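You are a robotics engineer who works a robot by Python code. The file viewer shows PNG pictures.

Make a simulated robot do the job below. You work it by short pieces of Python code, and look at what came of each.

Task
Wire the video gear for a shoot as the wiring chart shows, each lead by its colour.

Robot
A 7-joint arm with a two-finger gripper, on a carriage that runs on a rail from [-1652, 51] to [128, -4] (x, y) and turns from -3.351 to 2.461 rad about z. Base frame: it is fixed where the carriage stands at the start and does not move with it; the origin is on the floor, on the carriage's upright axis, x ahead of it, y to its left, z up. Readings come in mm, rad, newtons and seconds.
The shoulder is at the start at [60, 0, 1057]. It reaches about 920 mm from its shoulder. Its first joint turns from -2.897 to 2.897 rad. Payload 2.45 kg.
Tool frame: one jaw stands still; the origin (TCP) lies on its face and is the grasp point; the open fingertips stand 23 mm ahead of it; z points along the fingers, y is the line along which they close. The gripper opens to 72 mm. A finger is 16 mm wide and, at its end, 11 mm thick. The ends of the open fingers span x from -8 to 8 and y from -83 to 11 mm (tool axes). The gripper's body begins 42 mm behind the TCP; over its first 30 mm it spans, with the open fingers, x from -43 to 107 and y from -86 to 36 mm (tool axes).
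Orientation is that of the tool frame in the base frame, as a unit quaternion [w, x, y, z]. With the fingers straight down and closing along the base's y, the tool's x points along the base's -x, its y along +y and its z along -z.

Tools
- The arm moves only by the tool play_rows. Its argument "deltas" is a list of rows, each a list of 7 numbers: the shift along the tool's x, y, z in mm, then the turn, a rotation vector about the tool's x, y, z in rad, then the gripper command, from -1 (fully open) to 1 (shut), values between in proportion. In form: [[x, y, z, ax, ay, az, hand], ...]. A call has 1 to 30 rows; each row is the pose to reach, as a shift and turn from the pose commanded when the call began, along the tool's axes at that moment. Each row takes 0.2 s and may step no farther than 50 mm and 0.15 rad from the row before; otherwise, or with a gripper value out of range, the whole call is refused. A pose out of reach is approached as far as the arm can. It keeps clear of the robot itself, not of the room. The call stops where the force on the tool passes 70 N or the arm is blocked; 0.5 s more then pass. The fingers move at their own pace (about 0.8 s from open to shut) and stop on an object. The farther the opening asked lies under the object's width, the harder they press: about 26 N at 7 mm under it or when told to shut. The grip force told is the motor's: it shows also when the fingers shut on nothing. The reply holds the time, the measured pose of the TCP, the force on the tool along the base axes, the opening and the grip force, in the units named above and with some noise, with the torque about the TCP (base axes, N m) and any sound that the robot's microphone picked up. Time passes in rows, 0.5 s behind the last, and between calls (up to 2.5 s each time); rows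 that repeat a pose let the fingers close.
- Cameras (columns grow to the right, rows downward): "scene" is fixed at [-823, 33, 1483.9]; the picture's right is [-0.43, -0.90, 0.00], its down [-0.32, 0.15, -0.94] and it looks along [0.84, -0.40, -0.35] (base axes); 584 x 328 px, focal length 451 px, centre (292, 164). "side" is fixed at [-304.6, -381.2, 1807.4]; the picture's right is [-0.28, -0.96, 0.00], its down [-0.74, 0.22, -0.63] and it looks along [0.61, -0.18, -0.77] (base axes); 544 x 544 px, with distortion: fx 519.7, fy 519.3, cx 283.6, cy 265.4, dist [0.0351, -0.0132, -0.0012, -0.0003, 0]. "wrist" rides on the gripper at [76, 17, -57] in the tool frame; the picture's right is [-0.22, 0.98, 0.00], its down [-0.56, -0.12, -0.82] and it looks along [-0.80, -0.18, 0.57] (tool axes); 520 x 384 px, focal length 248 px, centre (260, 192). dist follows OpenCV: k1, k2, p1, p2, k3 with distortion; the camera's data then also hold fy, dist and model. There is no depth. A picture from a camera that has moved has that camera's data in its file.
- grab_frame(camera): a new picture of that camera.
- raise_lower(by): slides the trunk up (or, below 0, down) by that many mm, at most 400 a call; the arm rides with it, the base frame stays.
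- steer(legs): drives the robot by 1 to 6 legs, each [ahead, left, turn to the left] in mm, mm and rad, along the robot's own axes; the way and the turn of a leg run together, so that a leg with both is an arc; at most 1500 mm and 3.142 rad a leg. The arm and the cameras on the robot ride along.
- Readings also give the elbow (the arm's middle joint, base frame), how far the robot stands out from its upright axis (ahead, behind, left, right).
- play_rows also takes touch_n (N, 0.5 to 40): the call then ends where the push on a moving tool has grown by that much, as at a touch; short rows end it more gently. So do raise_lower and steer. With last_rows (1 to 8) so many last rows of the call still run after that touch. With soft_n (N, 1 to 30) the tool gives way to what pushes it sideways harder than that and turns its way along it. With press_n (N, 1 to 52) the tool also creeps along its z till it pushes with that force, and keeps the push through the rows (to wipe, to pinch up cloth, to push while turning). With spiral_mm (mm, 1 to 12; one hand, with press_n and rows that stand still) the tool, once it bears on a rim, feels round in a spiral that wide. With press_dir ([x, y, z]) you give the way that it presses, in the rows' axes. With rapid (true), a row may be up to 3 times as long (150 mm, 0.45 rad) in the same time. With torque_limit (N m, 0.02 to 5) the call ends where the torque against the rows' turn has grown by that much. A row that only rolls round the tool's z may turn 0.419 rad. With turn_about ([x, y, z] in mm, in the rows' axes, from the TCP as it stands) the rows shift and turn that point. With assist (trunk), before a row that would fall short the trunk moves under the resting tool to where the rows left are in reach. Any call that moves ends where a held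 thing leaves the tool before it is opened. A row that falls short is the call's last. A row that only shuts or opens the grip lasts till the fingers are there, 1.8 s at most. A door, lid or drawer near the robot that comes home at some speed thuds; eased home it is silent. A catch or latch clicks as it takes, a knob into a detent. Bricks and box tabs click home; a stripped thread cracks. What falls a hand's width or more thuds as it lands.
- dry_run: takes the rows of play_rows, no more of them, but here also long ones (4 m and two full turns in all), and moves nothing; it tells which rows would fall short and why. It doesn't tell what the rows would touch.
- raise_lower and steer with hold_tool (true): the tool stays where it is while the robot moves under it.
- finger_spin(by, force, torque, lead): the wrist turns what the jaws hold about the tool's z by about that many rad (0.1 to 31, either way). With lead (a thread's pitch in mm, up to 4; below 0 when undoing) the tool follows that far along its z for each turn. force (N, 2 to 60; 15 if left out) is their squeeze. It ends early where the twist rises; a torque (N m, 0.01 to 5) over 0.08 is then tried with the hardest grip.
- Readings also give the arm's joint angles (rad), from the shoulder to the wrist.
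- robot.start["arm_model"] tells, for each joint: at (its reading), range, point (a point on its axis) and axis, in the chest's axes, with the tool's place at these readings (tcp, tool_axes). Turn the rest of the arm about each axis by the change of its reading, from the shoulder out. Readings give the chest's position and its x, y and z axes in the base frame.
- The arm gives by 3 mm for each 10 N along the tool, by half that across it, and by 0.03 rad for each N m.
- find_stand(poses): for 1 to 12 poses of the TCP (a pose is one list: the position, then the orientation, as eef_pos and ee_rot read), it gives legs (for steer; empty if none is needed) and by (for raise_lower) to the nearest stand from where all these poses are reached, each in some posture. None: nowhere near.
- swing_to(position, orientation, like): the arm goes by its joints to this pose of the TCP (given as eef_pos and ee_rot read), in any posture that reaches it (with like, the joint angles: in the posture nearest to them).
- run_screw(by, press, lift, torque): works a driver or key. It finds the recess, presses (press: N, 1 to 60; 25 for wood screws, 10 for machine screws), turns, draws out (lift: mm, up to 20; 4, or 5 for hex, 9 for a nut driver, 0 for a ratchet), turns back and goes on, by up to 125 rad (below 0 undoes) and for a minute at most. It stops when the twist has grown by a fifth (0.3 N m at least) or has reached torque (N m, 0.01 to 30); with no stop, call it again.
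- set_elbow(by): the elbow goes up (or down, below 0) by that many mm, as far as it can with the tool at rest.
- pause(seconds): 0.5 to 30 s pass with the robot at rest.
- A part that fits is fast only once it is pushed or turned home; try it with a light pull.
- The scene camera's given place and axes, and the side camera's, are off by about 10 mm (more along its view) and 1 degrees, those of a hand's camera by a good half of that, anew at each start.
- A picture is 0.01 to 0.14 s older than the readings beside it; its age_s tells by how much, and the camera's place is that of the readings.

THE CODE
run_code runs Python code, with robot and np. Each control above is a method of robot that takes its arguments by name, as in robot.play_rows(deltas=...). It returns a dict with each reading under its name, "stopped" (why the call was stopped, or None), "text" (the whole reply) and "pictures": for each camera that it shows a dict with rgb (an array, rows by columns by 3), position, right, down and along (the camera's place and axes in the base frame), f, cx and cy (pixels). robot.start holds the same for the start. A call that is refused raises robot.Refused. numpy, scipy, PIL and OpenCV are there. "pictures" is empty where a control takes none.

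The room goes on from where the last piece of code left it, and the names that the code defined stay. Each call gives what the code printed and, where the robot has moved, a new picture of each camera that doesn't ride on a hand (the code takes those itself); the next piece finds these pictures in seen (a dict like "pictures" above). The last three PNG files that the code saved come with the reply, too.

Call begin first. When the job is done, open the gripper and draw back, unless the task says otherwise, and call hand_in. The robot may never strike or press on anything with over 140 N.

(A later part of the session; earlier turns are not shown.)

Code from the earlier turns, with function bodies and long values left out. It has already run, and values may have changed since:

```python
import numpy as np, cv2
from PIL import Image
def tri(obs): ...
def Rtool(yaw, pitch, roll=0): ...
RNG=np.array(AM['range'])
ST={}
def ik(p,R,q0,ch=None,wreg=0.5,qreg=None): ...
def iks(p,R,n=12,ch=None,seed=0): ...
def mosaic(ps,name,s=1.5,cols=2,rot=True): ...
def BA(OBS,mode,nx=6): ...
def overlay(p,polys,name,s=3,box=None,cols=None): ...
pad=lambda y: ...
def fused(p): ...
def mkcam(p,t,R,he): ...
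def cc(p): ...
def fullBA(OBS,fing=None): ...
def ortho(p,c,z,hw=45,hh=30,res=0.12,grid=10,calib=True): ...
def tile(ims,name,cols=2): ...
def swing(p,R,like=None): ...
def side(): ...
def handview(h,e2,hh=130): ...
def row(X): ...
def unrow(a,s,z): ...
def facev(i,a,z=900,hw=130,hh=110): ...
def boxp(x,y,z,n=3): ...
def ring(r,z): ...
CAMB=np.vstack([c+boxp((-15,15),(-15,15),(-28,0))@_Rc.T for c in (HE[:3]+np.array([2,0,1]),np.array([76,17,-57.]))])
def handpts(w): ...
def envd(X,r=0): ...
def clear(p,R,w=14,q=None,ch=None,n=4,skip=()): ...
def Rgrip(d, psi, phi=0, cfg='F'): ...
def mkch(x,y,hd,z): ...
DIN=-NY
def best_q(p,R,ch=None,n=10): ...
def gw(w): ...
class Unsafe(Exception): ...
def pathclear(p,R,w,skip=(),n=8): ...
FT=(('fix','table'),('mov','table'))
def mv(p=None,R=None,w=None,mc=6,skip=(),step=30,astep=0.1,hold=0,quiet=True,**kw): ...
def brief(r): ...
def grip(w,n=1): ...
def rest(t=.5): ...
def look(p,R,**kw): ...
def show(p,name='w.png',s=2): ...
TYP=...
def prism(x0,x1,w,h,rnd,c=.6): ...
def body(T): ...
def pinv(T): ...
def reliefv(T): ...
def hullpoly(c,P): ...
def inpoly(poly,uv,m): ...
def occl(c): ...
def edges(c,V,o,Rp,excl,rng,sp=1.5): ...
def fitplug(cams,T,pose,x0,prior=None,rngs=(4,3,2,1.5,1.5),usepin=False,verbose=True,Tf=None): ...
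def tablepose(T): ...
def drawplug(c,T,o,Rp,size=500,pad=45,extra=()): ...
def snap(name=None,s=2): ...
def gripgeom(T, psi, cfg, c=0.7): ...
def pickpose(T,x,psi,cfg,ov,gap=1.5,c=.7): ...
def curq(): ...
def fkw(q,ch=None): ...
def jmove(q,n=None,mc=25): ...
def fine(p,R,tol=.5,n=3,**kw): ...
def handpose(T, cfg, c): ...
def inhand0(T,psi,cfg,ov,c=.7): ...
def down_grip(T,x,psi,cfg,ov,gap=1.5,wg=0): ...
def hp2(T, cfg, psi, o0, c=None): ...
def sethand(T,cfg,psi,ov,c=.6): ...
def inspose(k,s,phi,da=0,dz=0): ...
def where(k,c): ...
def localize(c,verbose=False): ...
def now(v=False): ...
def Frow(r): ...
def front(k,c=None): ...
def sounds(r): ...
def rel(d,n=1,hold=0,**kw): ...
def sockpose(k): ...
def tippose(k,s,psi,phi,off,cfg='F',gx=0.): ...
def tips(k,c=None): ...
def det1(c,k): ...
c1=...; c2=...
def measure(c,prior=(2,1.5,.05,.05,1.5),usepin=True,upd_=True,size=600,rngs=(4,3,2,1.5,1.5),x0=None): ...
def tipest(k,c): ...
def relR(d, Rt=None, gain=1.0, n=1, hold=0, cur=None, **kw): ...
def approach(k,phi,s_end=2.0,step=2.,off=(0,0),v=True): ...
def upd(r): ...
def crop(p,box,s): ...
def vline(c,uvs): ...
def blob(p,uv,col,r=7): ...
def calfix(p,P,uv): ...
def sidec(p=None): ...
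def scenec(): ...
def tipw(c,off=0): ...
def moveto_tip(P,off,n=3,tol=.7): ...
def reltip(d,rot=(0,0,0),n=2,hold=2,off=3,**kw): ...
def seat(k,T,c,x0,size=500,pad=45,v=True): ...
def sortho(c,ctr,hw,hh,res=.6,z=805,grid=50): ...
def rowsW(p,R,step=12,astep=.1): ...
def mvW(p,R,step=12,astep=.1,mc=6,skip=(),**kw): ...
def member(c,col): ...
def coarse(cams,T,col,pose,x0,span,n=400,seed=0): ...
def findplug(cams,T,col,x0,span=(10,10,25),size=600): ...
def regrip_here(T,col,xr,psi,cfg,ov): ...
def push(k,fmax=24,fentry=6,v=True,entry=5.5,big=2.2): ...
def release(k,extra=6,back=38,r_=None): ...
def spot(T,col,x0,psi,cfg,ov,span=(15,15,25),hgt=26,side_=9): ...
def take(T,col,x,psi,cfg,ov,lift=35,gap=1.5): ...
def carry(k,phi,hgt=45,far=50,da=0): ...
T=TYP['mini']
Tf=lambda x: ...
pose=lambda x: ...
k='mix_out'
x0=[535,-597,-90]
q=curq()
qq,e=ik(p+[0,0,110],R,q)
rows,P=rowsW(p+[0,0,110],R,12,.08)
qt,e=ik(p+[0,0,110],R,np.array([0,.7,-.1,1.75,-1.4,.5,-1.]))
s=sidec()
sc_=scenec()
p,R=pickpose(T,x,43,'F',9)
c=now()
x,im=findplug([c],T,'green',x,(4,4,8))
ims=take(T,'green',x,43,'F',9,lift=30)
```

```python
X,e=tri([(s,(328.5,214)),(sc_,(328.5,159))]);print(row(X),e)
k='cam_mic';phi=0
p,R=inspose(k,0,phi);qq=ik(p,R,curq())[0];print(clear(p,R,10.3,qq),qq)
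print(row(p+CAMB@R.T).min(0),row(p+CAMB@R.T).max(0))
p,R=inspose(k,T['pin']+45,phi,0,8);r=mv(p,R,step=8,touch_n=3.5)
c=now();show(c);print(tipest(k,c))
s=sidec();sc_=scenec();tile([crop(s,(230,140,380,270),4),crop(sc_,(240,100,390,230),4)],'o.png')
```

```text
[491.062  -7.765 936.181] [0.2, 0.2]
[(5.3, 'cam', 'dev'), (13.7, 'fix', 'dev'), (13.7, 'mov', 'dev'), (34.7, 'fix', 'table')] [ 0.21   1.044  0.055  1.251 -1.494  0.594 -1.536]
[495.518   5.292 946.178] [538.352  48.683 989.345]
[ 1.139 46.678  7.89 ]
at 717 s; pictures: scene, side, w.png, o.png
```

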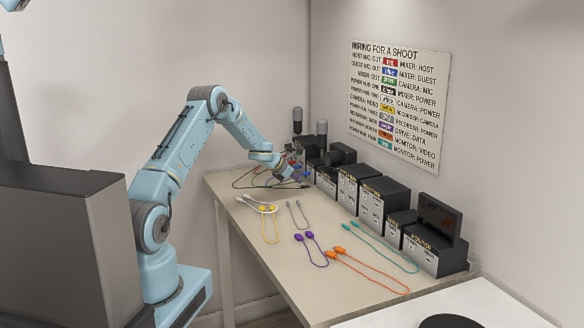

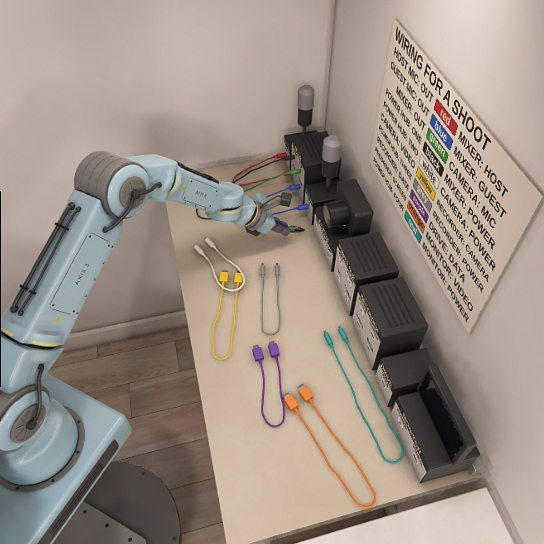

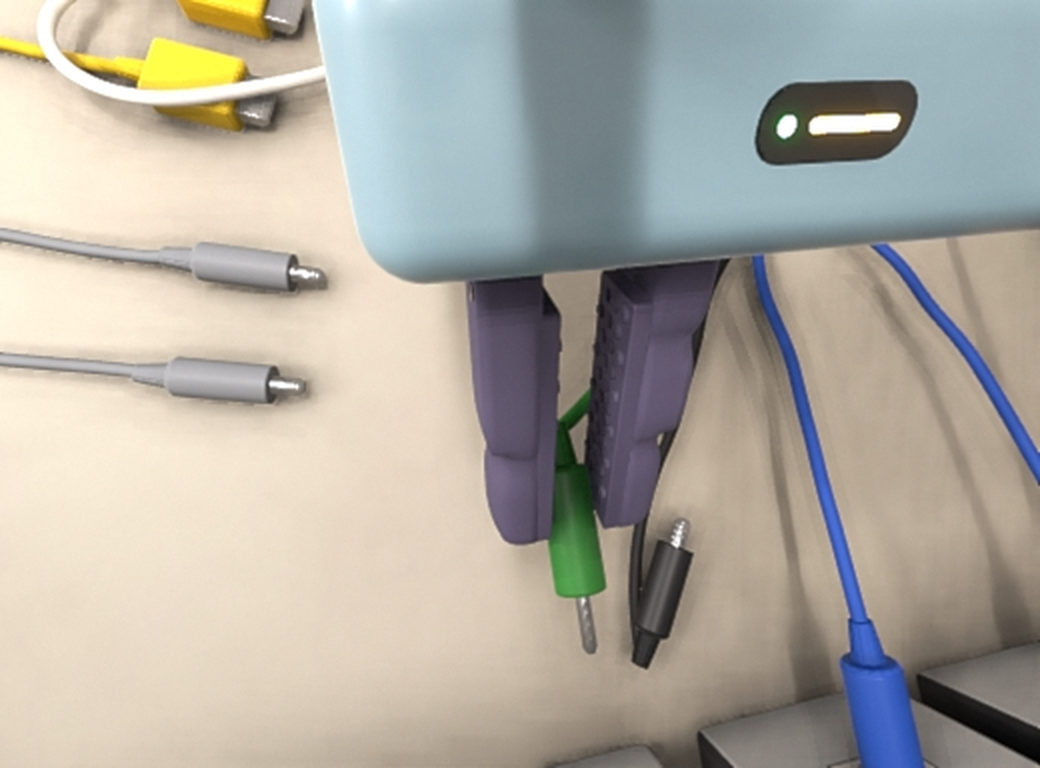

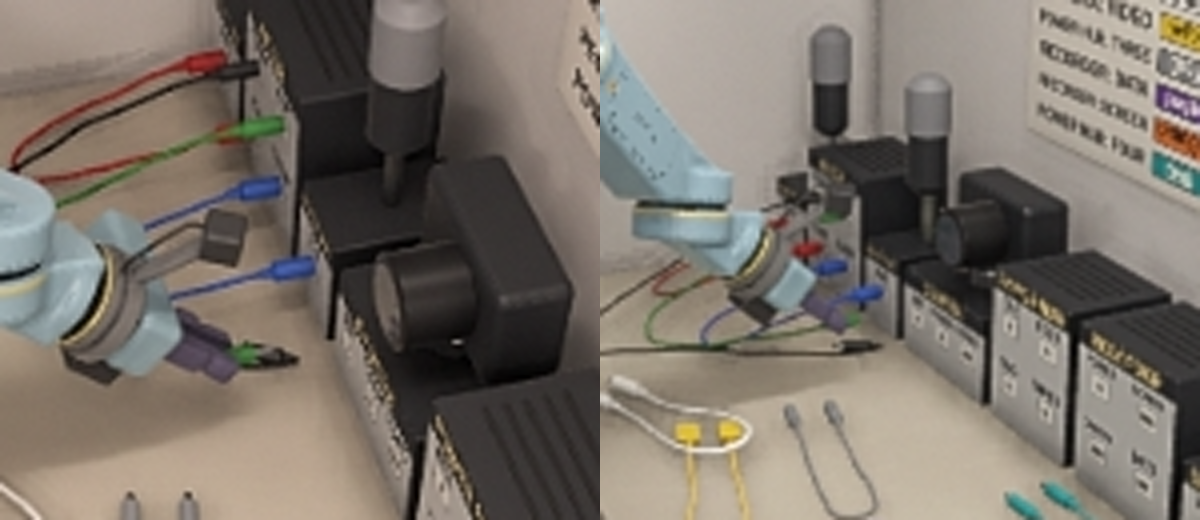

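```python
p,R=inspose(k,T['pin']+20,phi,0,4);r=mv(p,R,step=8,touch_n=3.5);c=now();im=measure(c,rngs=(2.5,2,1.5,1.5),size=500)
p,R=inspose(k,T['pin']+9,phi);r=mv(p,R,step=4,mc=4)
c=approach(k,phi,1.5,v=True);show(c,'a.png')
res,c,F=push(k,entry=3.5,big=1.6);print(res,F);show(c)
```

```text
fit [ 0.88  -0.202  0.005  0.001 -0.07 ] n 97 med px 0.17
  appr [ 1.369 10.337 -1.127] [ 0.215 -0.094  0.064]
  appr [0.557 8.075 0.87 ] [ 0.145 -0.008 -0.033]
  appr [ 0.843  6.186 -0.241] [ 0.021  0.306 -0.055]
  appr [0.508 5.44  0.457] [ 0.     0.285 -0.046]
  appr [-0.934  2.701 -0.697] [0.024 0.303 0.014]
  appr [-0.611  1.113 -0.319] [-0.198 -0.118 -0.056]
  appr [-0.571  1.184 -0.18 ] [-0.246 -0.194  0.075]
  [-0.94   0.132  0.453] [ 0.178  0.075 -0.46 ] 10.2 []
  [-0.545 -1.474 -0.318] [ 0.415  0.493 -0.46 ] 10.2 []
  [ 0.128 -2.093 -0.597] [-0.209  2.245 -1.3  ] 10.2 []
  [ 0.106 -2.389 -0.826] [ 0.248  3.329 -1.57 ] 10.2 []
  [ 0.345 -4.234 -1.266] [ 0.916  3.079 -1.84 ] 10.2 []
  [ 0.388 -5.33  -1.037] [ 0.652  3.552 -2.02 ] 10.2 []
  [ 0.508 -6.663 -0.758] [ 1.052  3.204 -0.65 ] 10.2 []
  [ 0.42  -8.272 -0.96 ] [ 0.543  2.848 -0.64 ] 10.2 []
  [ 0.424 -9.304 -1.067] [ 0.06   6.205 -0.4  ] 10.2 []
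  [ 0.395 -9.872 -1.226] [-0.763  7.26  -1.   ] 10.2 []
  [  0.613 -10.703  -0.875] [-1.65   9.774  1.15 ] 10.2 []
  [  0.631 -11.079  -0.957] [-2.343 10.853  1.49 ] 10.2 []
  SOUND 732.0 heard: snap
  [  0.395 -14.124  -1.561] [-0.284  8.955 -0.42 ] 10.2 ['heard: snap']
  [  0.466 -14.726  -0.947] [-0.238  9.397 -1.27 ] 10.2 []
  [  0.475 -15.229  -0.935] [ 0.259  9.843 -0.84 ] 10.2 []
snap [ 0.259  9.843 -0.84 ]
at 733 s; pictures: scene, side, a.png, w.png
```

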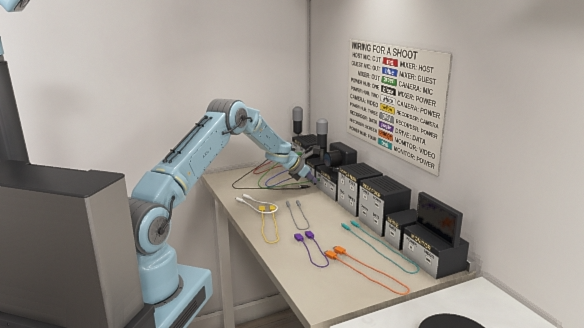

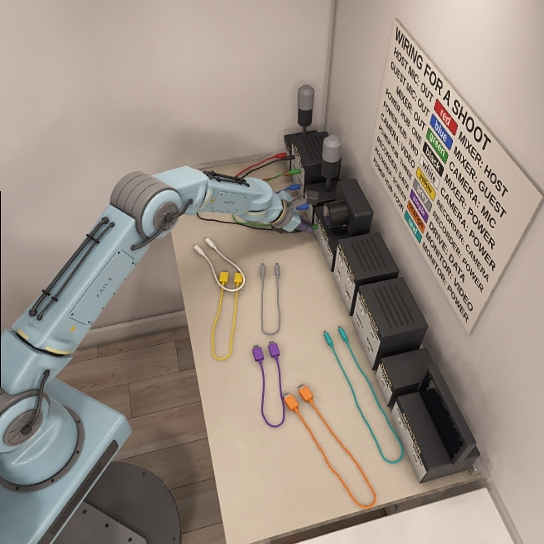

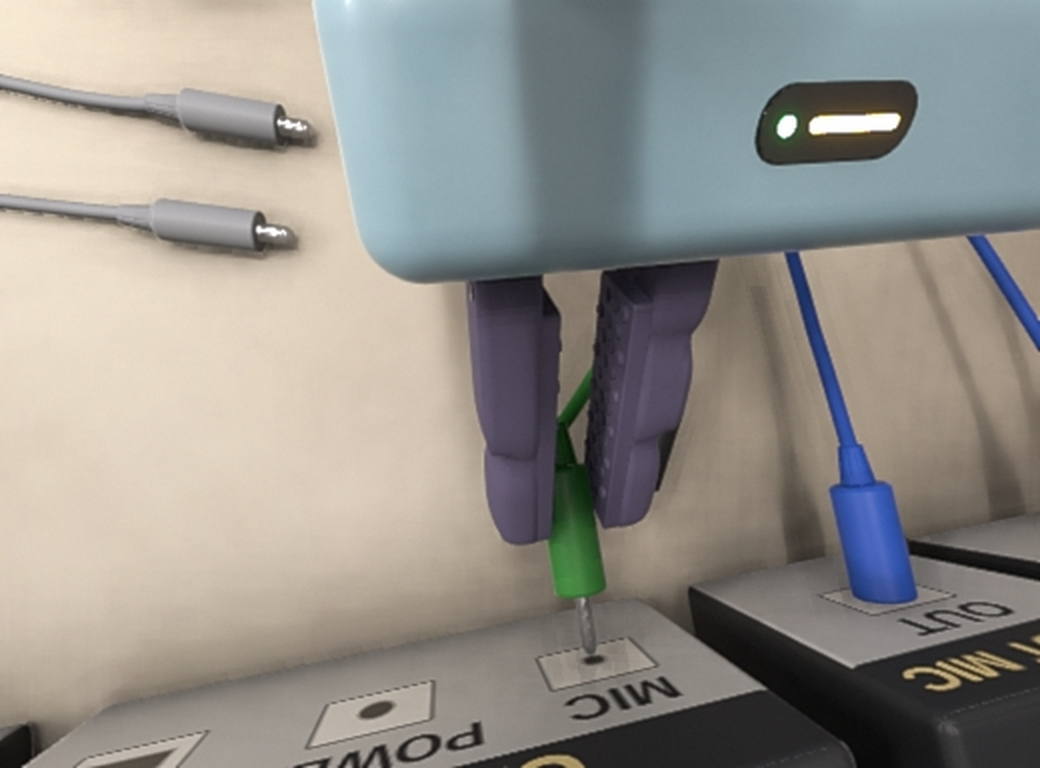

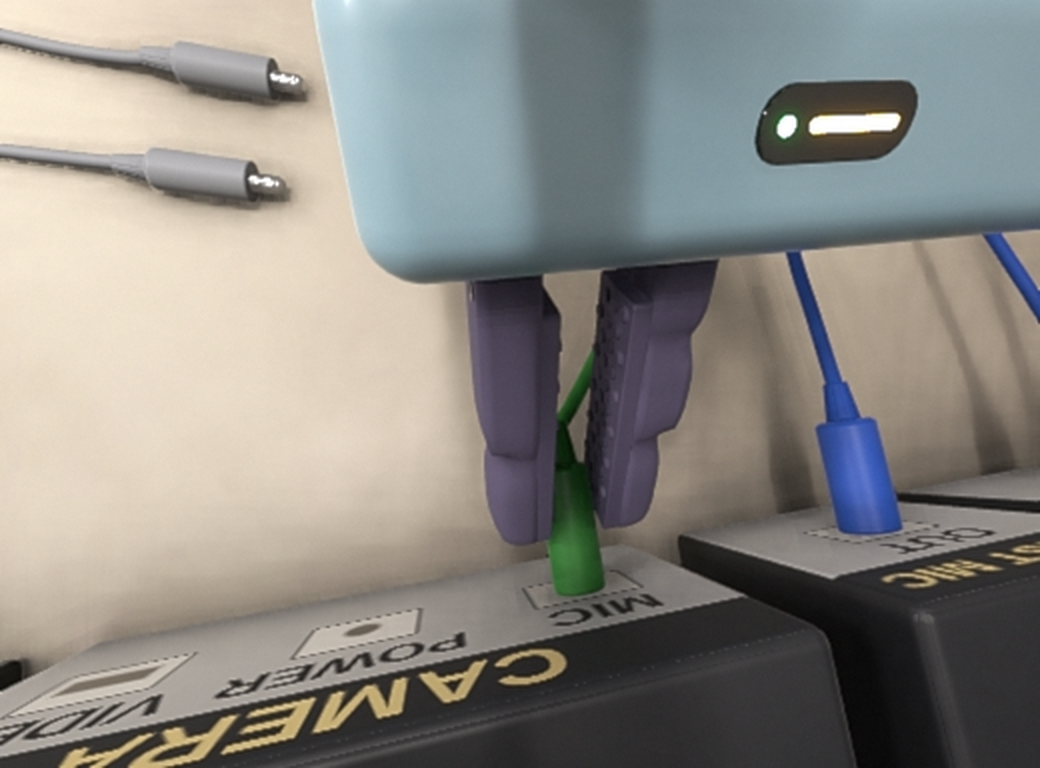

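```python
def home(k,fmax=15,n=4):
    for i in range(n):
        r=rel(DIN*1.1,1,2);F=Frow(r);c=now();print('  home',tipest(k,c),F)
        if F[1]>fmax: break
    return c
c=home(k);xs,im=seat(k,T,c,0);Image.fromarray(im).save('m.png')
release(k);mv(ST['p']+[-20,50,70]);print(curq())
c=now();show(c);s=sidec();Image.fromarray(sortho(s,(560,-540),330,210,res=.6)).save('o.png')
```

```text
home [  0.578 -15.336  -0.782] [-1.704 14.475 -1.47 ]
  home [  0.446 -15.709  -1.578] [-2.485 16.121 -0.87 ]
fit [-0.608 -0.122 -0.174 -0.076  0.079] n 56 med px 0.12
[ 0.068  0.749 -0.106  1.567 -1.374  0.529 -1.51 ]
at 740 s; pictures: scene, side, m.png, w.png, o.png
```

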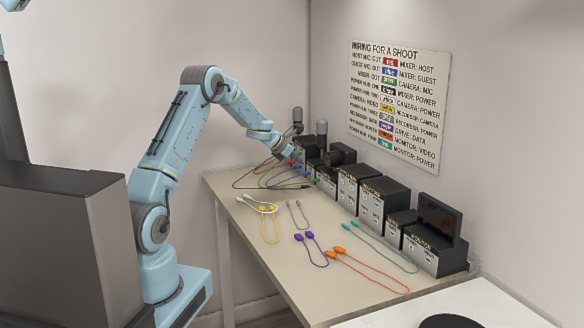

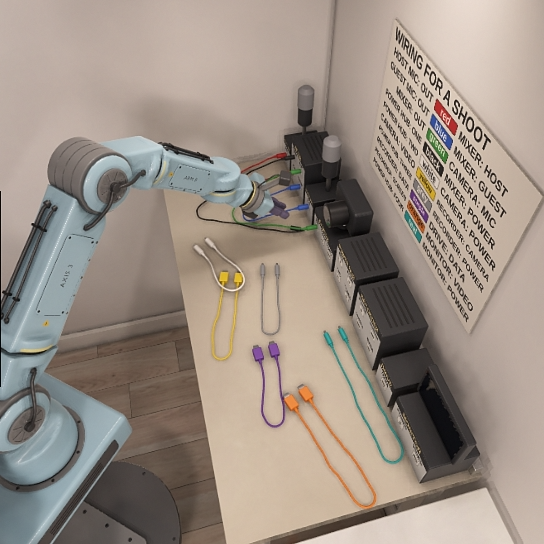

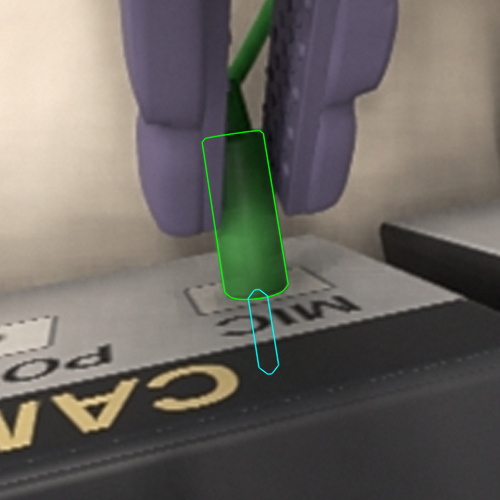

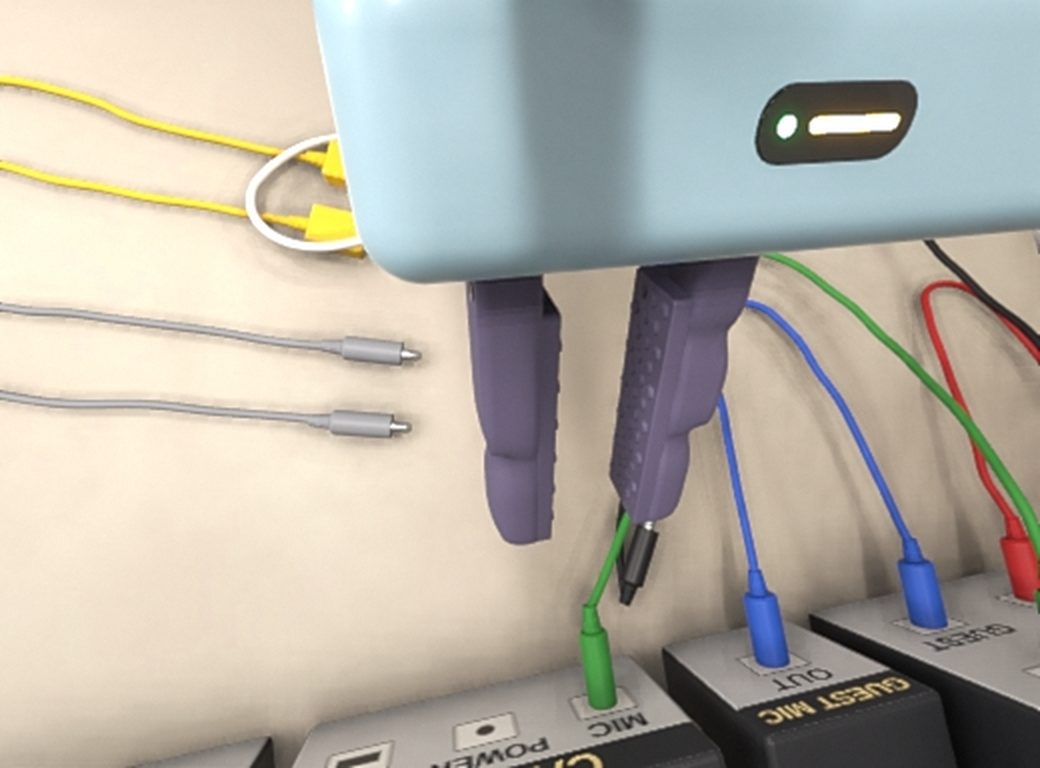

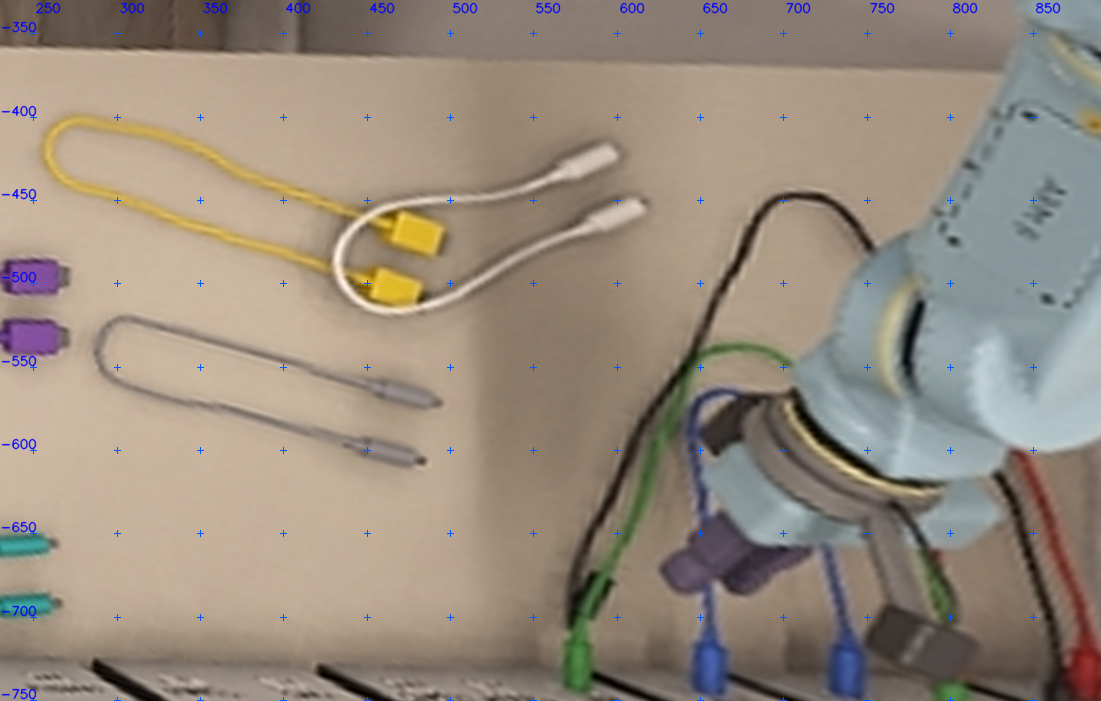

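```python
Image.fromarray(sortho(s,(180,-540),340,210,res=.6)).save('o.png')
print(RNG)
for yaw in (-90,):
    R=Rtool(yaw,0);print(R)
    for P in ([-48,-635,900],[-48,-635,824],[220,-660,1150],[215,-405,1150],[-90,-400,830]):
        print(P,[np.round(q,2) for q in iks(np.array(P,float),R,n=8)][:4],clear(np.array(P,float),R,20,skip=FT)[:2])
```

```text
[[-2.862  2.862]
 [-1.466  2.059]
 [-2.566  2.566]
 [ 0.035  2.566]
 [-2.862  2.862]
 [-2.862  2.862]
 [-3.002  3.002]]
[[-0.  1.  0.]
 [ 1.  0.  0.]
 [ 0.  0. -1.]]
[-48, -635, 900] [array([ 0.68,  1.11, -1.04,  1.28, -1.77, -1.5 ,  2.66]), array([ 1.18,  0.87,  0.03,  1.28, -0.35,  1.17, -0.65])] [(29.5, 'wrist', 'dev'), (34.1, 'motor', 'dev')]
[-48, -635, 824] [array([ 0.69,  1.21, -0.99,  1.31, -1.74, -1.36,  2.57]), array([ 1.18,  0.98,  0.04,  1.31, -0.31,  1.  , -0.59])] [(26.5, 'wrist', 'dev'), (34.0, 'palm', 'table')]
[220, -660, 1150] [array([ 0.69,  0.72, -0.1 ,  0.8 , -0.59,  1.99, -0.61])] [(84.7, 'mov', 'dev'), (85.3, 'fix', 'dev')]
[215, -405, 1150] [array([ 2.71, -0.86,  1.13,  1.89, -1.68, -2.06,  2.98]), array([ 0.68,  0.01, -0.  ,  1.89, -0.43,  1.48, -0.3 ])] [(304.6, 'motor', 'dev'), (313.8, 'mov', 'dev')]
[-90, -400, 830] [array([ 0.76,  0.9 , -0.94,  2.09, -1.79, -0.91,  1.76]), array([ 1.54,  0.65,  0.13,  2.09, -0.32,  0.48, -0.56])] [(40.0, 'palm', 'table'), (77.0, 'motor', 'table')]
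at 740 s; pictures: o.png
```

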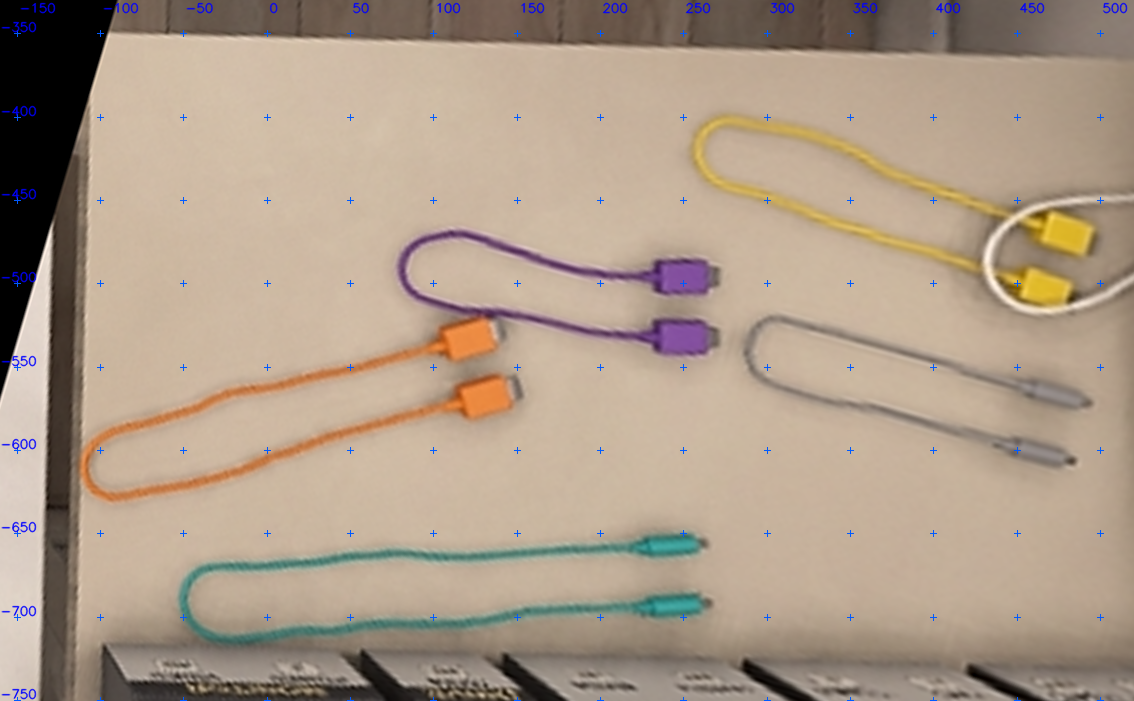

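```python
R=Rtool(-90,18);P=np.array([-43,-650,920.])
qt,e=ik(P,R,np.array([1.18,.87,.03,1.28,-.35,1.,-.65]));print(qt,e)
mv(ST['p']+[0,40,30]);jmove(qt,n=3);c1=now()
mv([-40,-672,872],R,w=14,step=12);c2=now();mosaic([c1,c2],'w.png',1.6)
tile([ortho(c1,(-30,-680),802,50,40,.16,calib=False),ortho(c2,(-30,-680),802,50,40,.16,calib=False)],'o.png')
```

```text
[ 1.261  0.767  0.139  1.468 -0.16   0.717 -0.57 ] 0.0009435481989583071
Traceback (most recent call last):
  File "code108", line 3, in <module>
    mv(ST['p']+[0,40,30]);jmove(qt,n=3);c1=now()
                          ~~~~~^^^^^^^^
  File "code32", line 7, in jmove
    if worst[0]<mc: raise Unsafe(str(worst))
                    ^^^^^^^^^^^^^^^^^^^^^^^^
Unsafe: (-17.5, 'palm', 'dev')
at 741 s; pictures: scene, side
```

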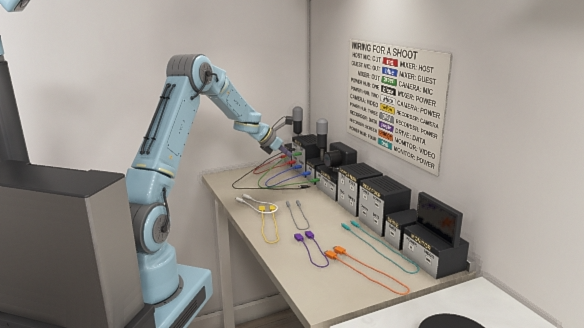

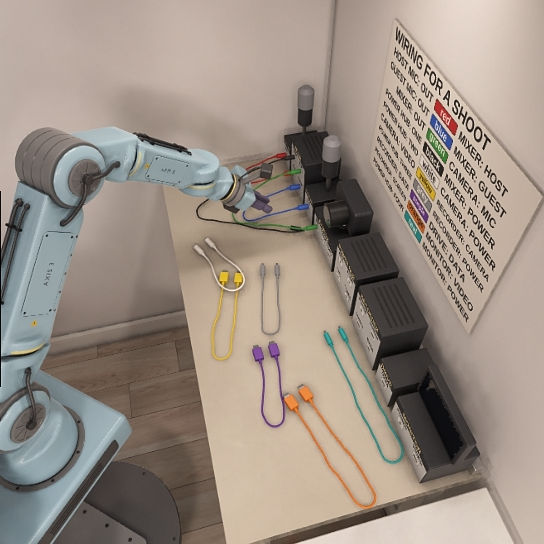

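```python
def jclear(q0,q1,w):
    return min(clear(*fkw(q0+(q1-q0)*t),w,q0+(q1-q0)*t,n=1)[0] for t in np.linspace(0,1,21)[1:])
def jlow(q0,q1):
    return min(fkw(q0+(q1-q0)*t)[0][2] for t in np.linspace(0,1,11))
def goto(qt,mc=25):
    q0=curq();qt=np.array(qt,float);w=ST['r']['gripper_width'];zl=min(ST['p'][2],fkw(qt)[0][2])-10
    if jclear(q0,qt,w)[0]>=mc and jlow(q0,qt)>zl: return jmove(qt,n=max(2,int(np.ceil(np.abs(qt-q0).max()/.6))),mc=mc)
    for b in (.1,.2,.3,.4,.55):
        qm=(q0+qt)/2+np.array([0,-b*1.3,0,b,0,0,0])
        if min(jclear(q0,qm,w),jclear(qm,qt,w))[0]>=mc and min(jlow(q0,qm),jlow(qm,qt))>zl:
            for q in (qm,qt): jmove(q,n=max(2,int(np.ceil(np.abs(q-curq()).max()/.6))),mc=mc)
            return
    raise Unsafe('no path')
goto(qt);c1=now()
mv([-40,-672,872],R,w=14,step=12);c2=now();mosaic([c1,c2],'w.png',1.6)
tile([ortho(c1,(-30,-680),802,50,40,.16,calib=False),ortho(c2,(-30,-680),802,50,40,.16,calib=False)],'o.png')
```

```text
jmove (85.1, 'mov', 'dev') [ 0.632  0.311  0.005  1.874 -0.756  0.641 -1.047]
jmove (33.5, 'palm', 'dev') [ 1.243  0.768  0.112  1.463 -0.134  0.726 -0.588]
t=748.6 p=[-42.0, -670.1, 874.0] F=[-0.3, 0.2, -0.6] M=[0.02, 0.02, 0.01] w=14.4 gf=0.0
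at 749 s; pictures: scene, side, w.png, o.png
```

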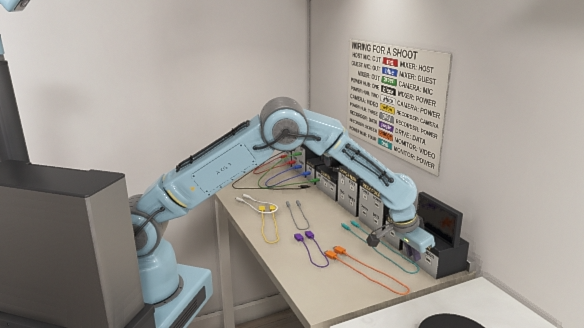

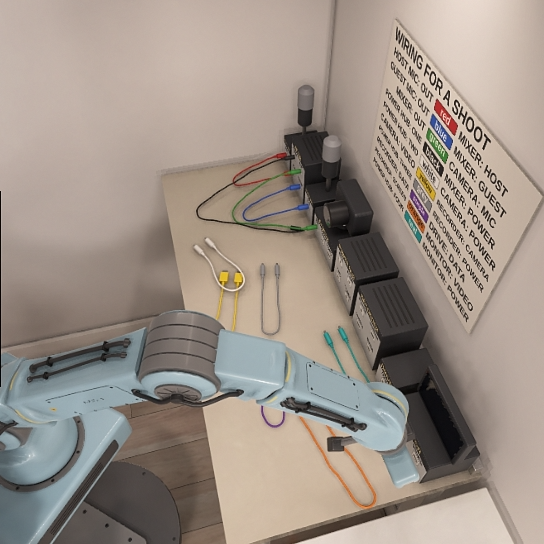

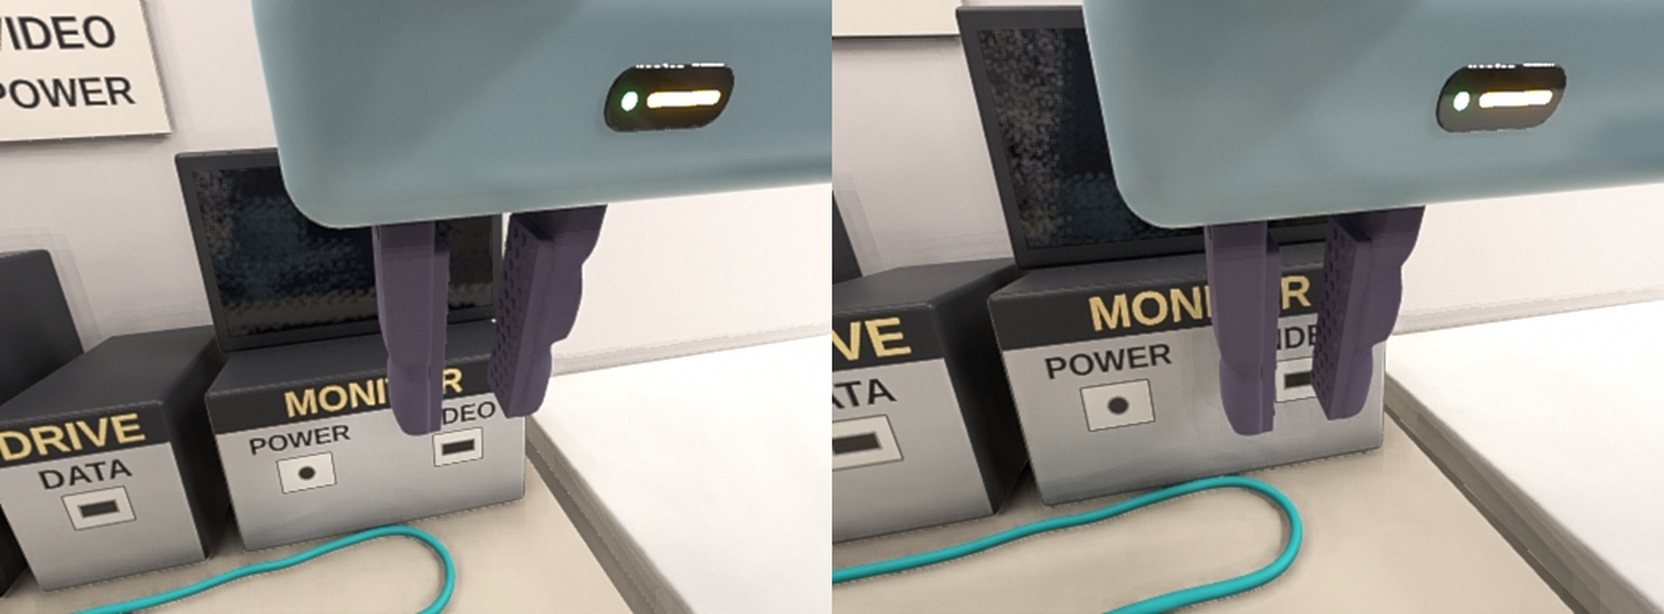

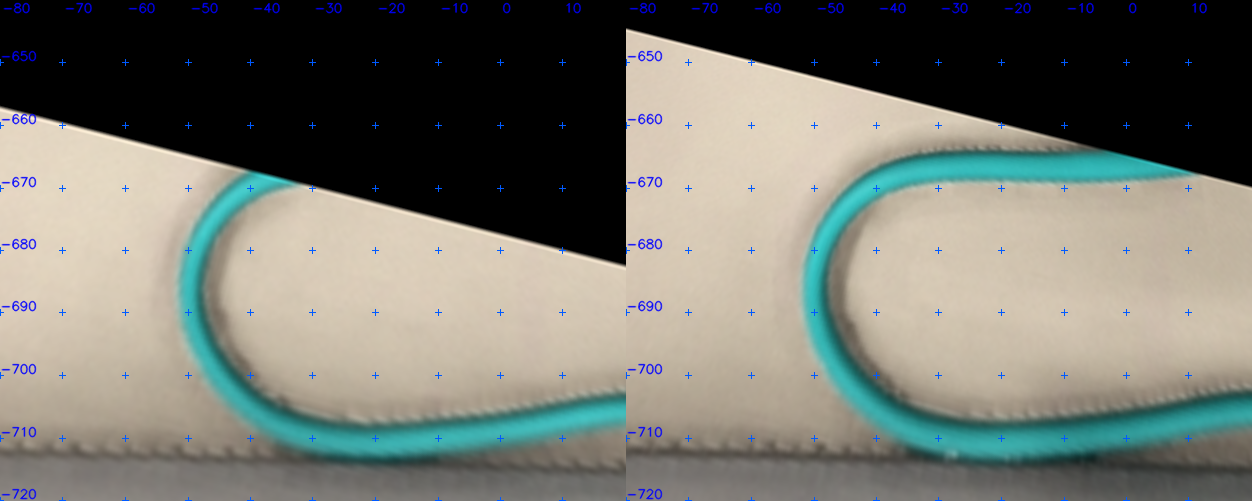

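```python
R=Rtool(-90,20);P=np.array([-44.5,-680.,840.]);mv(P,R,w=11,step=8,skip=FT,mc=3);c=fine(P,R,skip=FT,mc=3)
r=mv(ST['p']+[0,0,-19],skip=FT,step=2,touch_n=2.5,mc=2);print(now()['tp'])
mv(ST['p']+[0,0,.5],skip=FT,mc=2);c1=now();brief(grip(0))
r=mv(ST['p']+[8,8,25],skip=FT,step=5,mc=2,touch_n=4);brief(r);c2=now();mosaic([c1,c2],'w.png',1.6)
```

```text
t=750.0 p=[-43.1, -680.9, 837.4] F=[0.8, -0.2, -0.7] M=[0.04, -0.03, 0.02] w=11.1 gf=0.0
t=753.9 p=[-44.6, -679.5, 824.3] F=[-0.2, 0.0, -0.3] M=[-0.01, 0.03, -0.01] w=11.1 gf=0.1 stopped in row 10: the force on the tool changed by as much as was asked; the commanded pose now lies on the row's line, as far along as the tool got
[ -45.069 -679.16   824.937]
t=754.8 p=[-44.7, -679.5, 824.3] F=[0.2, 0.0, -0.6] M=[0.02, -0.02, 0.01] w=2.9 gf=25.9 mean force: [-0.1, -0.09, 0.42]
t=756.5 p=[-36.5, -672.4, 851.2] F=[0.8, -0.3, -0.2] M=[-0.02, -0.02, -0.01] w=2.9 gf=26.0
at 757 s; pictures: scene, side, w.png
```

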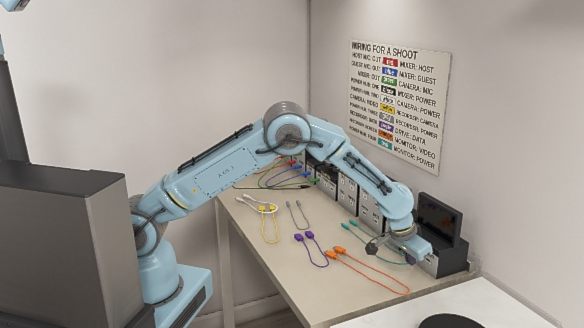

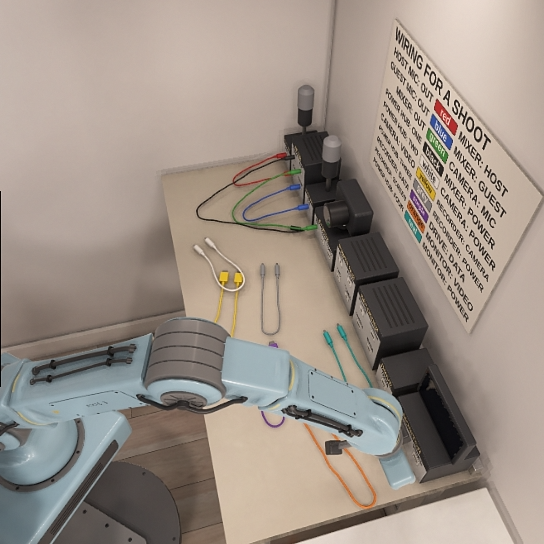

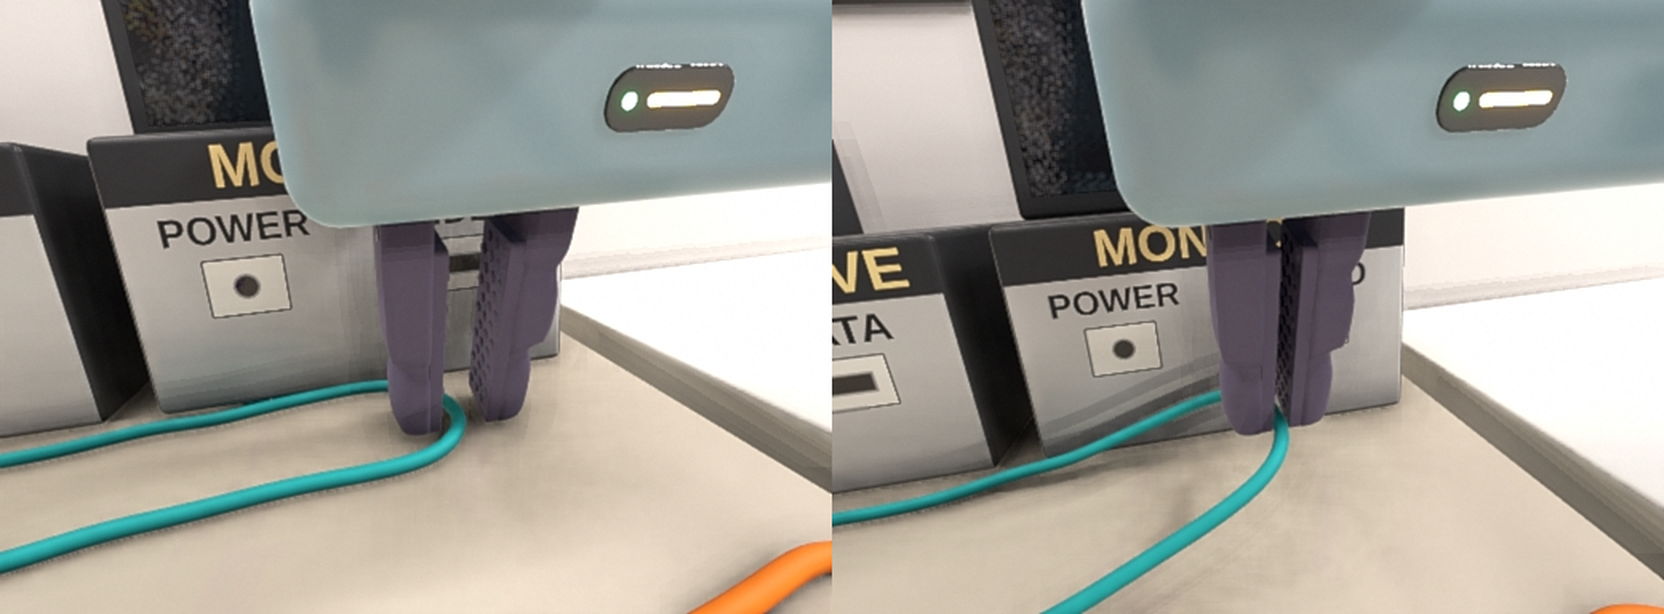

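```python
def path(pts,R=None,step=12,**kw):
    for P in pts:
        r=mv(P,R,step=step,touch_n=4,**kw)
        if r['stopped']: return r
    return r
r=path([[-25,-662,910],[15,-655,1000],[75,-650,1075],[150,-640,1130],[190,-630,1185]],R);brief(r);print(curq());rest(1.5)
s=sidec();sc_=scenec();tile([crop(s,(200,200,500,500),2),crop(sc_,(220,20,520,320),2)],'o.png');show(now())
```

```text
t=764.1 p=[16.6, -651.3, 1000.6] F=[0.1, -0.8, -0.5] M=[-0.01, 0.02, 0.03] w=2.9 gf=26.2
t=776.1 p=[192.5, -630.2, 1185.1] F=[-0.1, 0.3, -1.1] M=[-0.06, 0.04, 0.02] w=2.9 gf=25.7
[ 0.775  0.405  0.017  1.278 -0.387  1.304 -0.307]
at 778 s; pictures: scene, side, o.png, w.png
```

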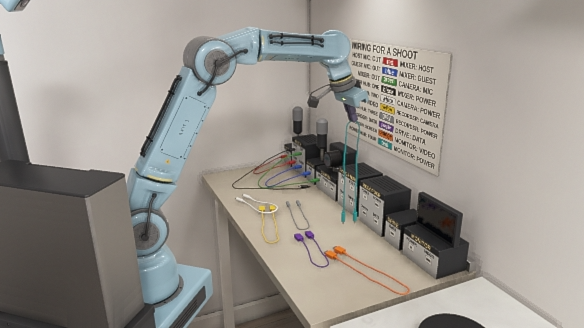

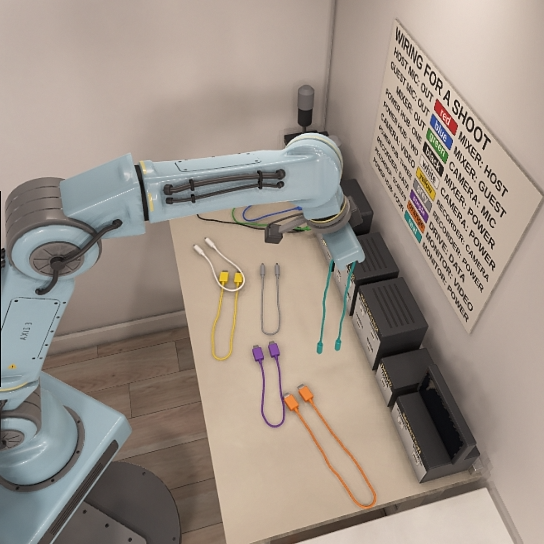

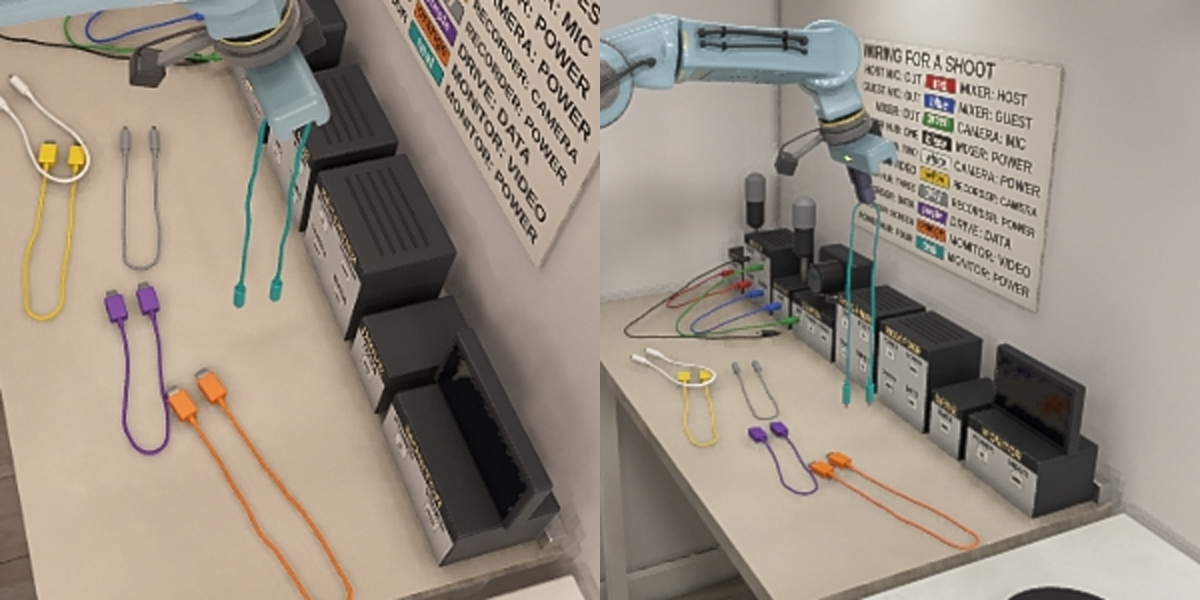

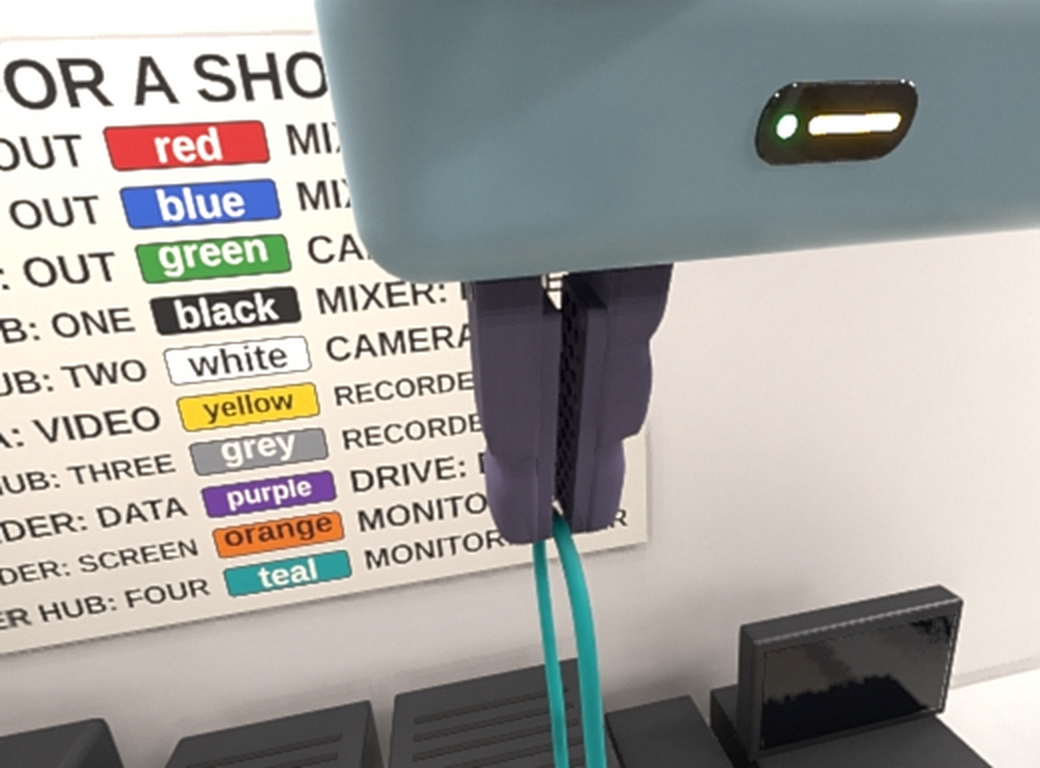

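```python
B1,e1=tri([(s,(319.5,347.5)),(sc_,(343.5,216.5))]);B2,e2=tri([(s,(338,345)),(sc_,(355,216))]);print(B1,B2,e1,e2)
off=ST['p']-((B1+B2)/2-[0,0,23.5]);print(off)
tp=np.array([215,-412,800.])
r=mv(tp+off+[0,0,45],R,step=10,touch_n=4);rest(2)
r=mv(tp+off+[0,0,3],R,step=6,touch_n=4);rest(1);print(curq())
s=sidec();sc_=scenec()
r=path([tp+off+[-40,0,-12],tp+off+[-110,0,-45]],R,step=9)
s2=sidec();tile([crop(s,(100,250,400,544),2),crop(s2,(100,250,400,544),2)],'o.png')
```

```text
[ 190.948 -615.419  870.083] [ 189.93  -655.937  862.948] [0.1, 0.1] [0.7, 0.7]
[  1.961   5.178 341.885]
t=791.4 p=[216.1, -404.3, 1146.4] F=[-0.4, -0.4, -0.3] M=[0.01, -0.03, -0.01] w=2.9 gf=26.6
[ 0.689 -0.129  0.038  2.08  -0.333  0.988 -0.066]
at 798 s; pictures: scene, side, o.png
```

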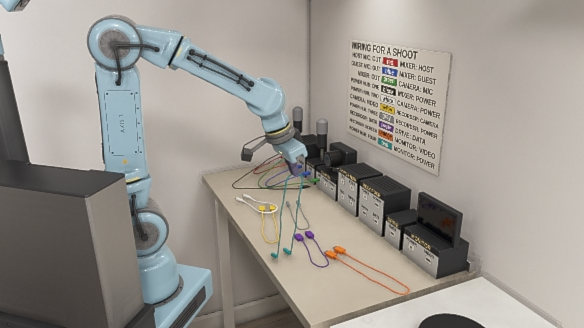

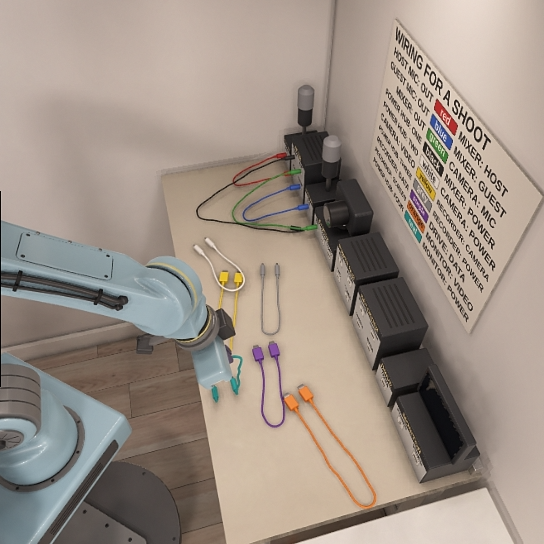

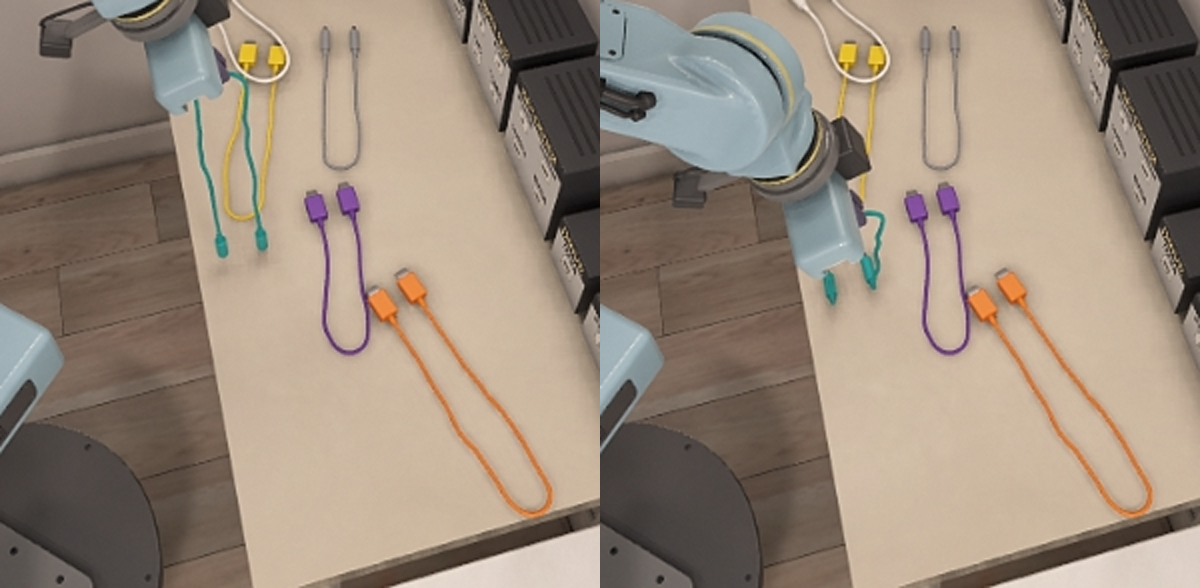

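```python
r=path([[35,-409,1020],[-30,-409,930],[-80,-409,850],[-88,-409,829]],R,step=10,skip=FT);brief(r)
grip(12);rel([2,0,0]);mv(ST['p']+[0,0,60],skip=FT,step=12);mv(ST['p']+[100,-60,80]);print(curq())
x0=[484,-569,-13];T=TYP['dc']
p,R=pickpose(T,x0,43,'F',9);qt,e=ik(p+[0,0,90],R,np.array([.1,.7,0,1.7,-1.3,-.9,-1.6]));print(qt,e);goto(qt)
x,im,c=spot(T,'grey',x0,43,'F',9,hgt=30);Image.fromarray(im).save('m.png');show(c)
s=sidec();Image.fromarray(sortho(s,(180,-540),340,210,res=.6)).save('o.png')
```

```text
t=813.3 p=[-87.7, -409.7, 829.9] F=[0.4, -0.2, 0.4] M=[-0.05, 0.0, 0.02] w=2.9 gf=25.7
[ 0.941  0.325 -0.316  2.15   0.468  0.496 -1.054]
[ 0.349  0.726 -0.233  1.804 -1.379 -0.966 -1.997] 0.0007472822139391671
t=821.9 p=[309.3, -650.8, 957.0] F=[0.1, -0.5, -0.7] M=[-0.03, -0.03, 0.03] w=11.5 gf=0.0
jmove (28.3, 'cam', 'dev') [ 0.363  0.724 -0.213  1.801 -1.395 -0.955 -1.997]
coarse [ 483.589 -569.578  -11.353] 0.79
fit [ 483.946 -570.191  -14.541] n 59 med px 0.23
at 825 s; pictures: scene, side, m.png, w.png, o.png
```

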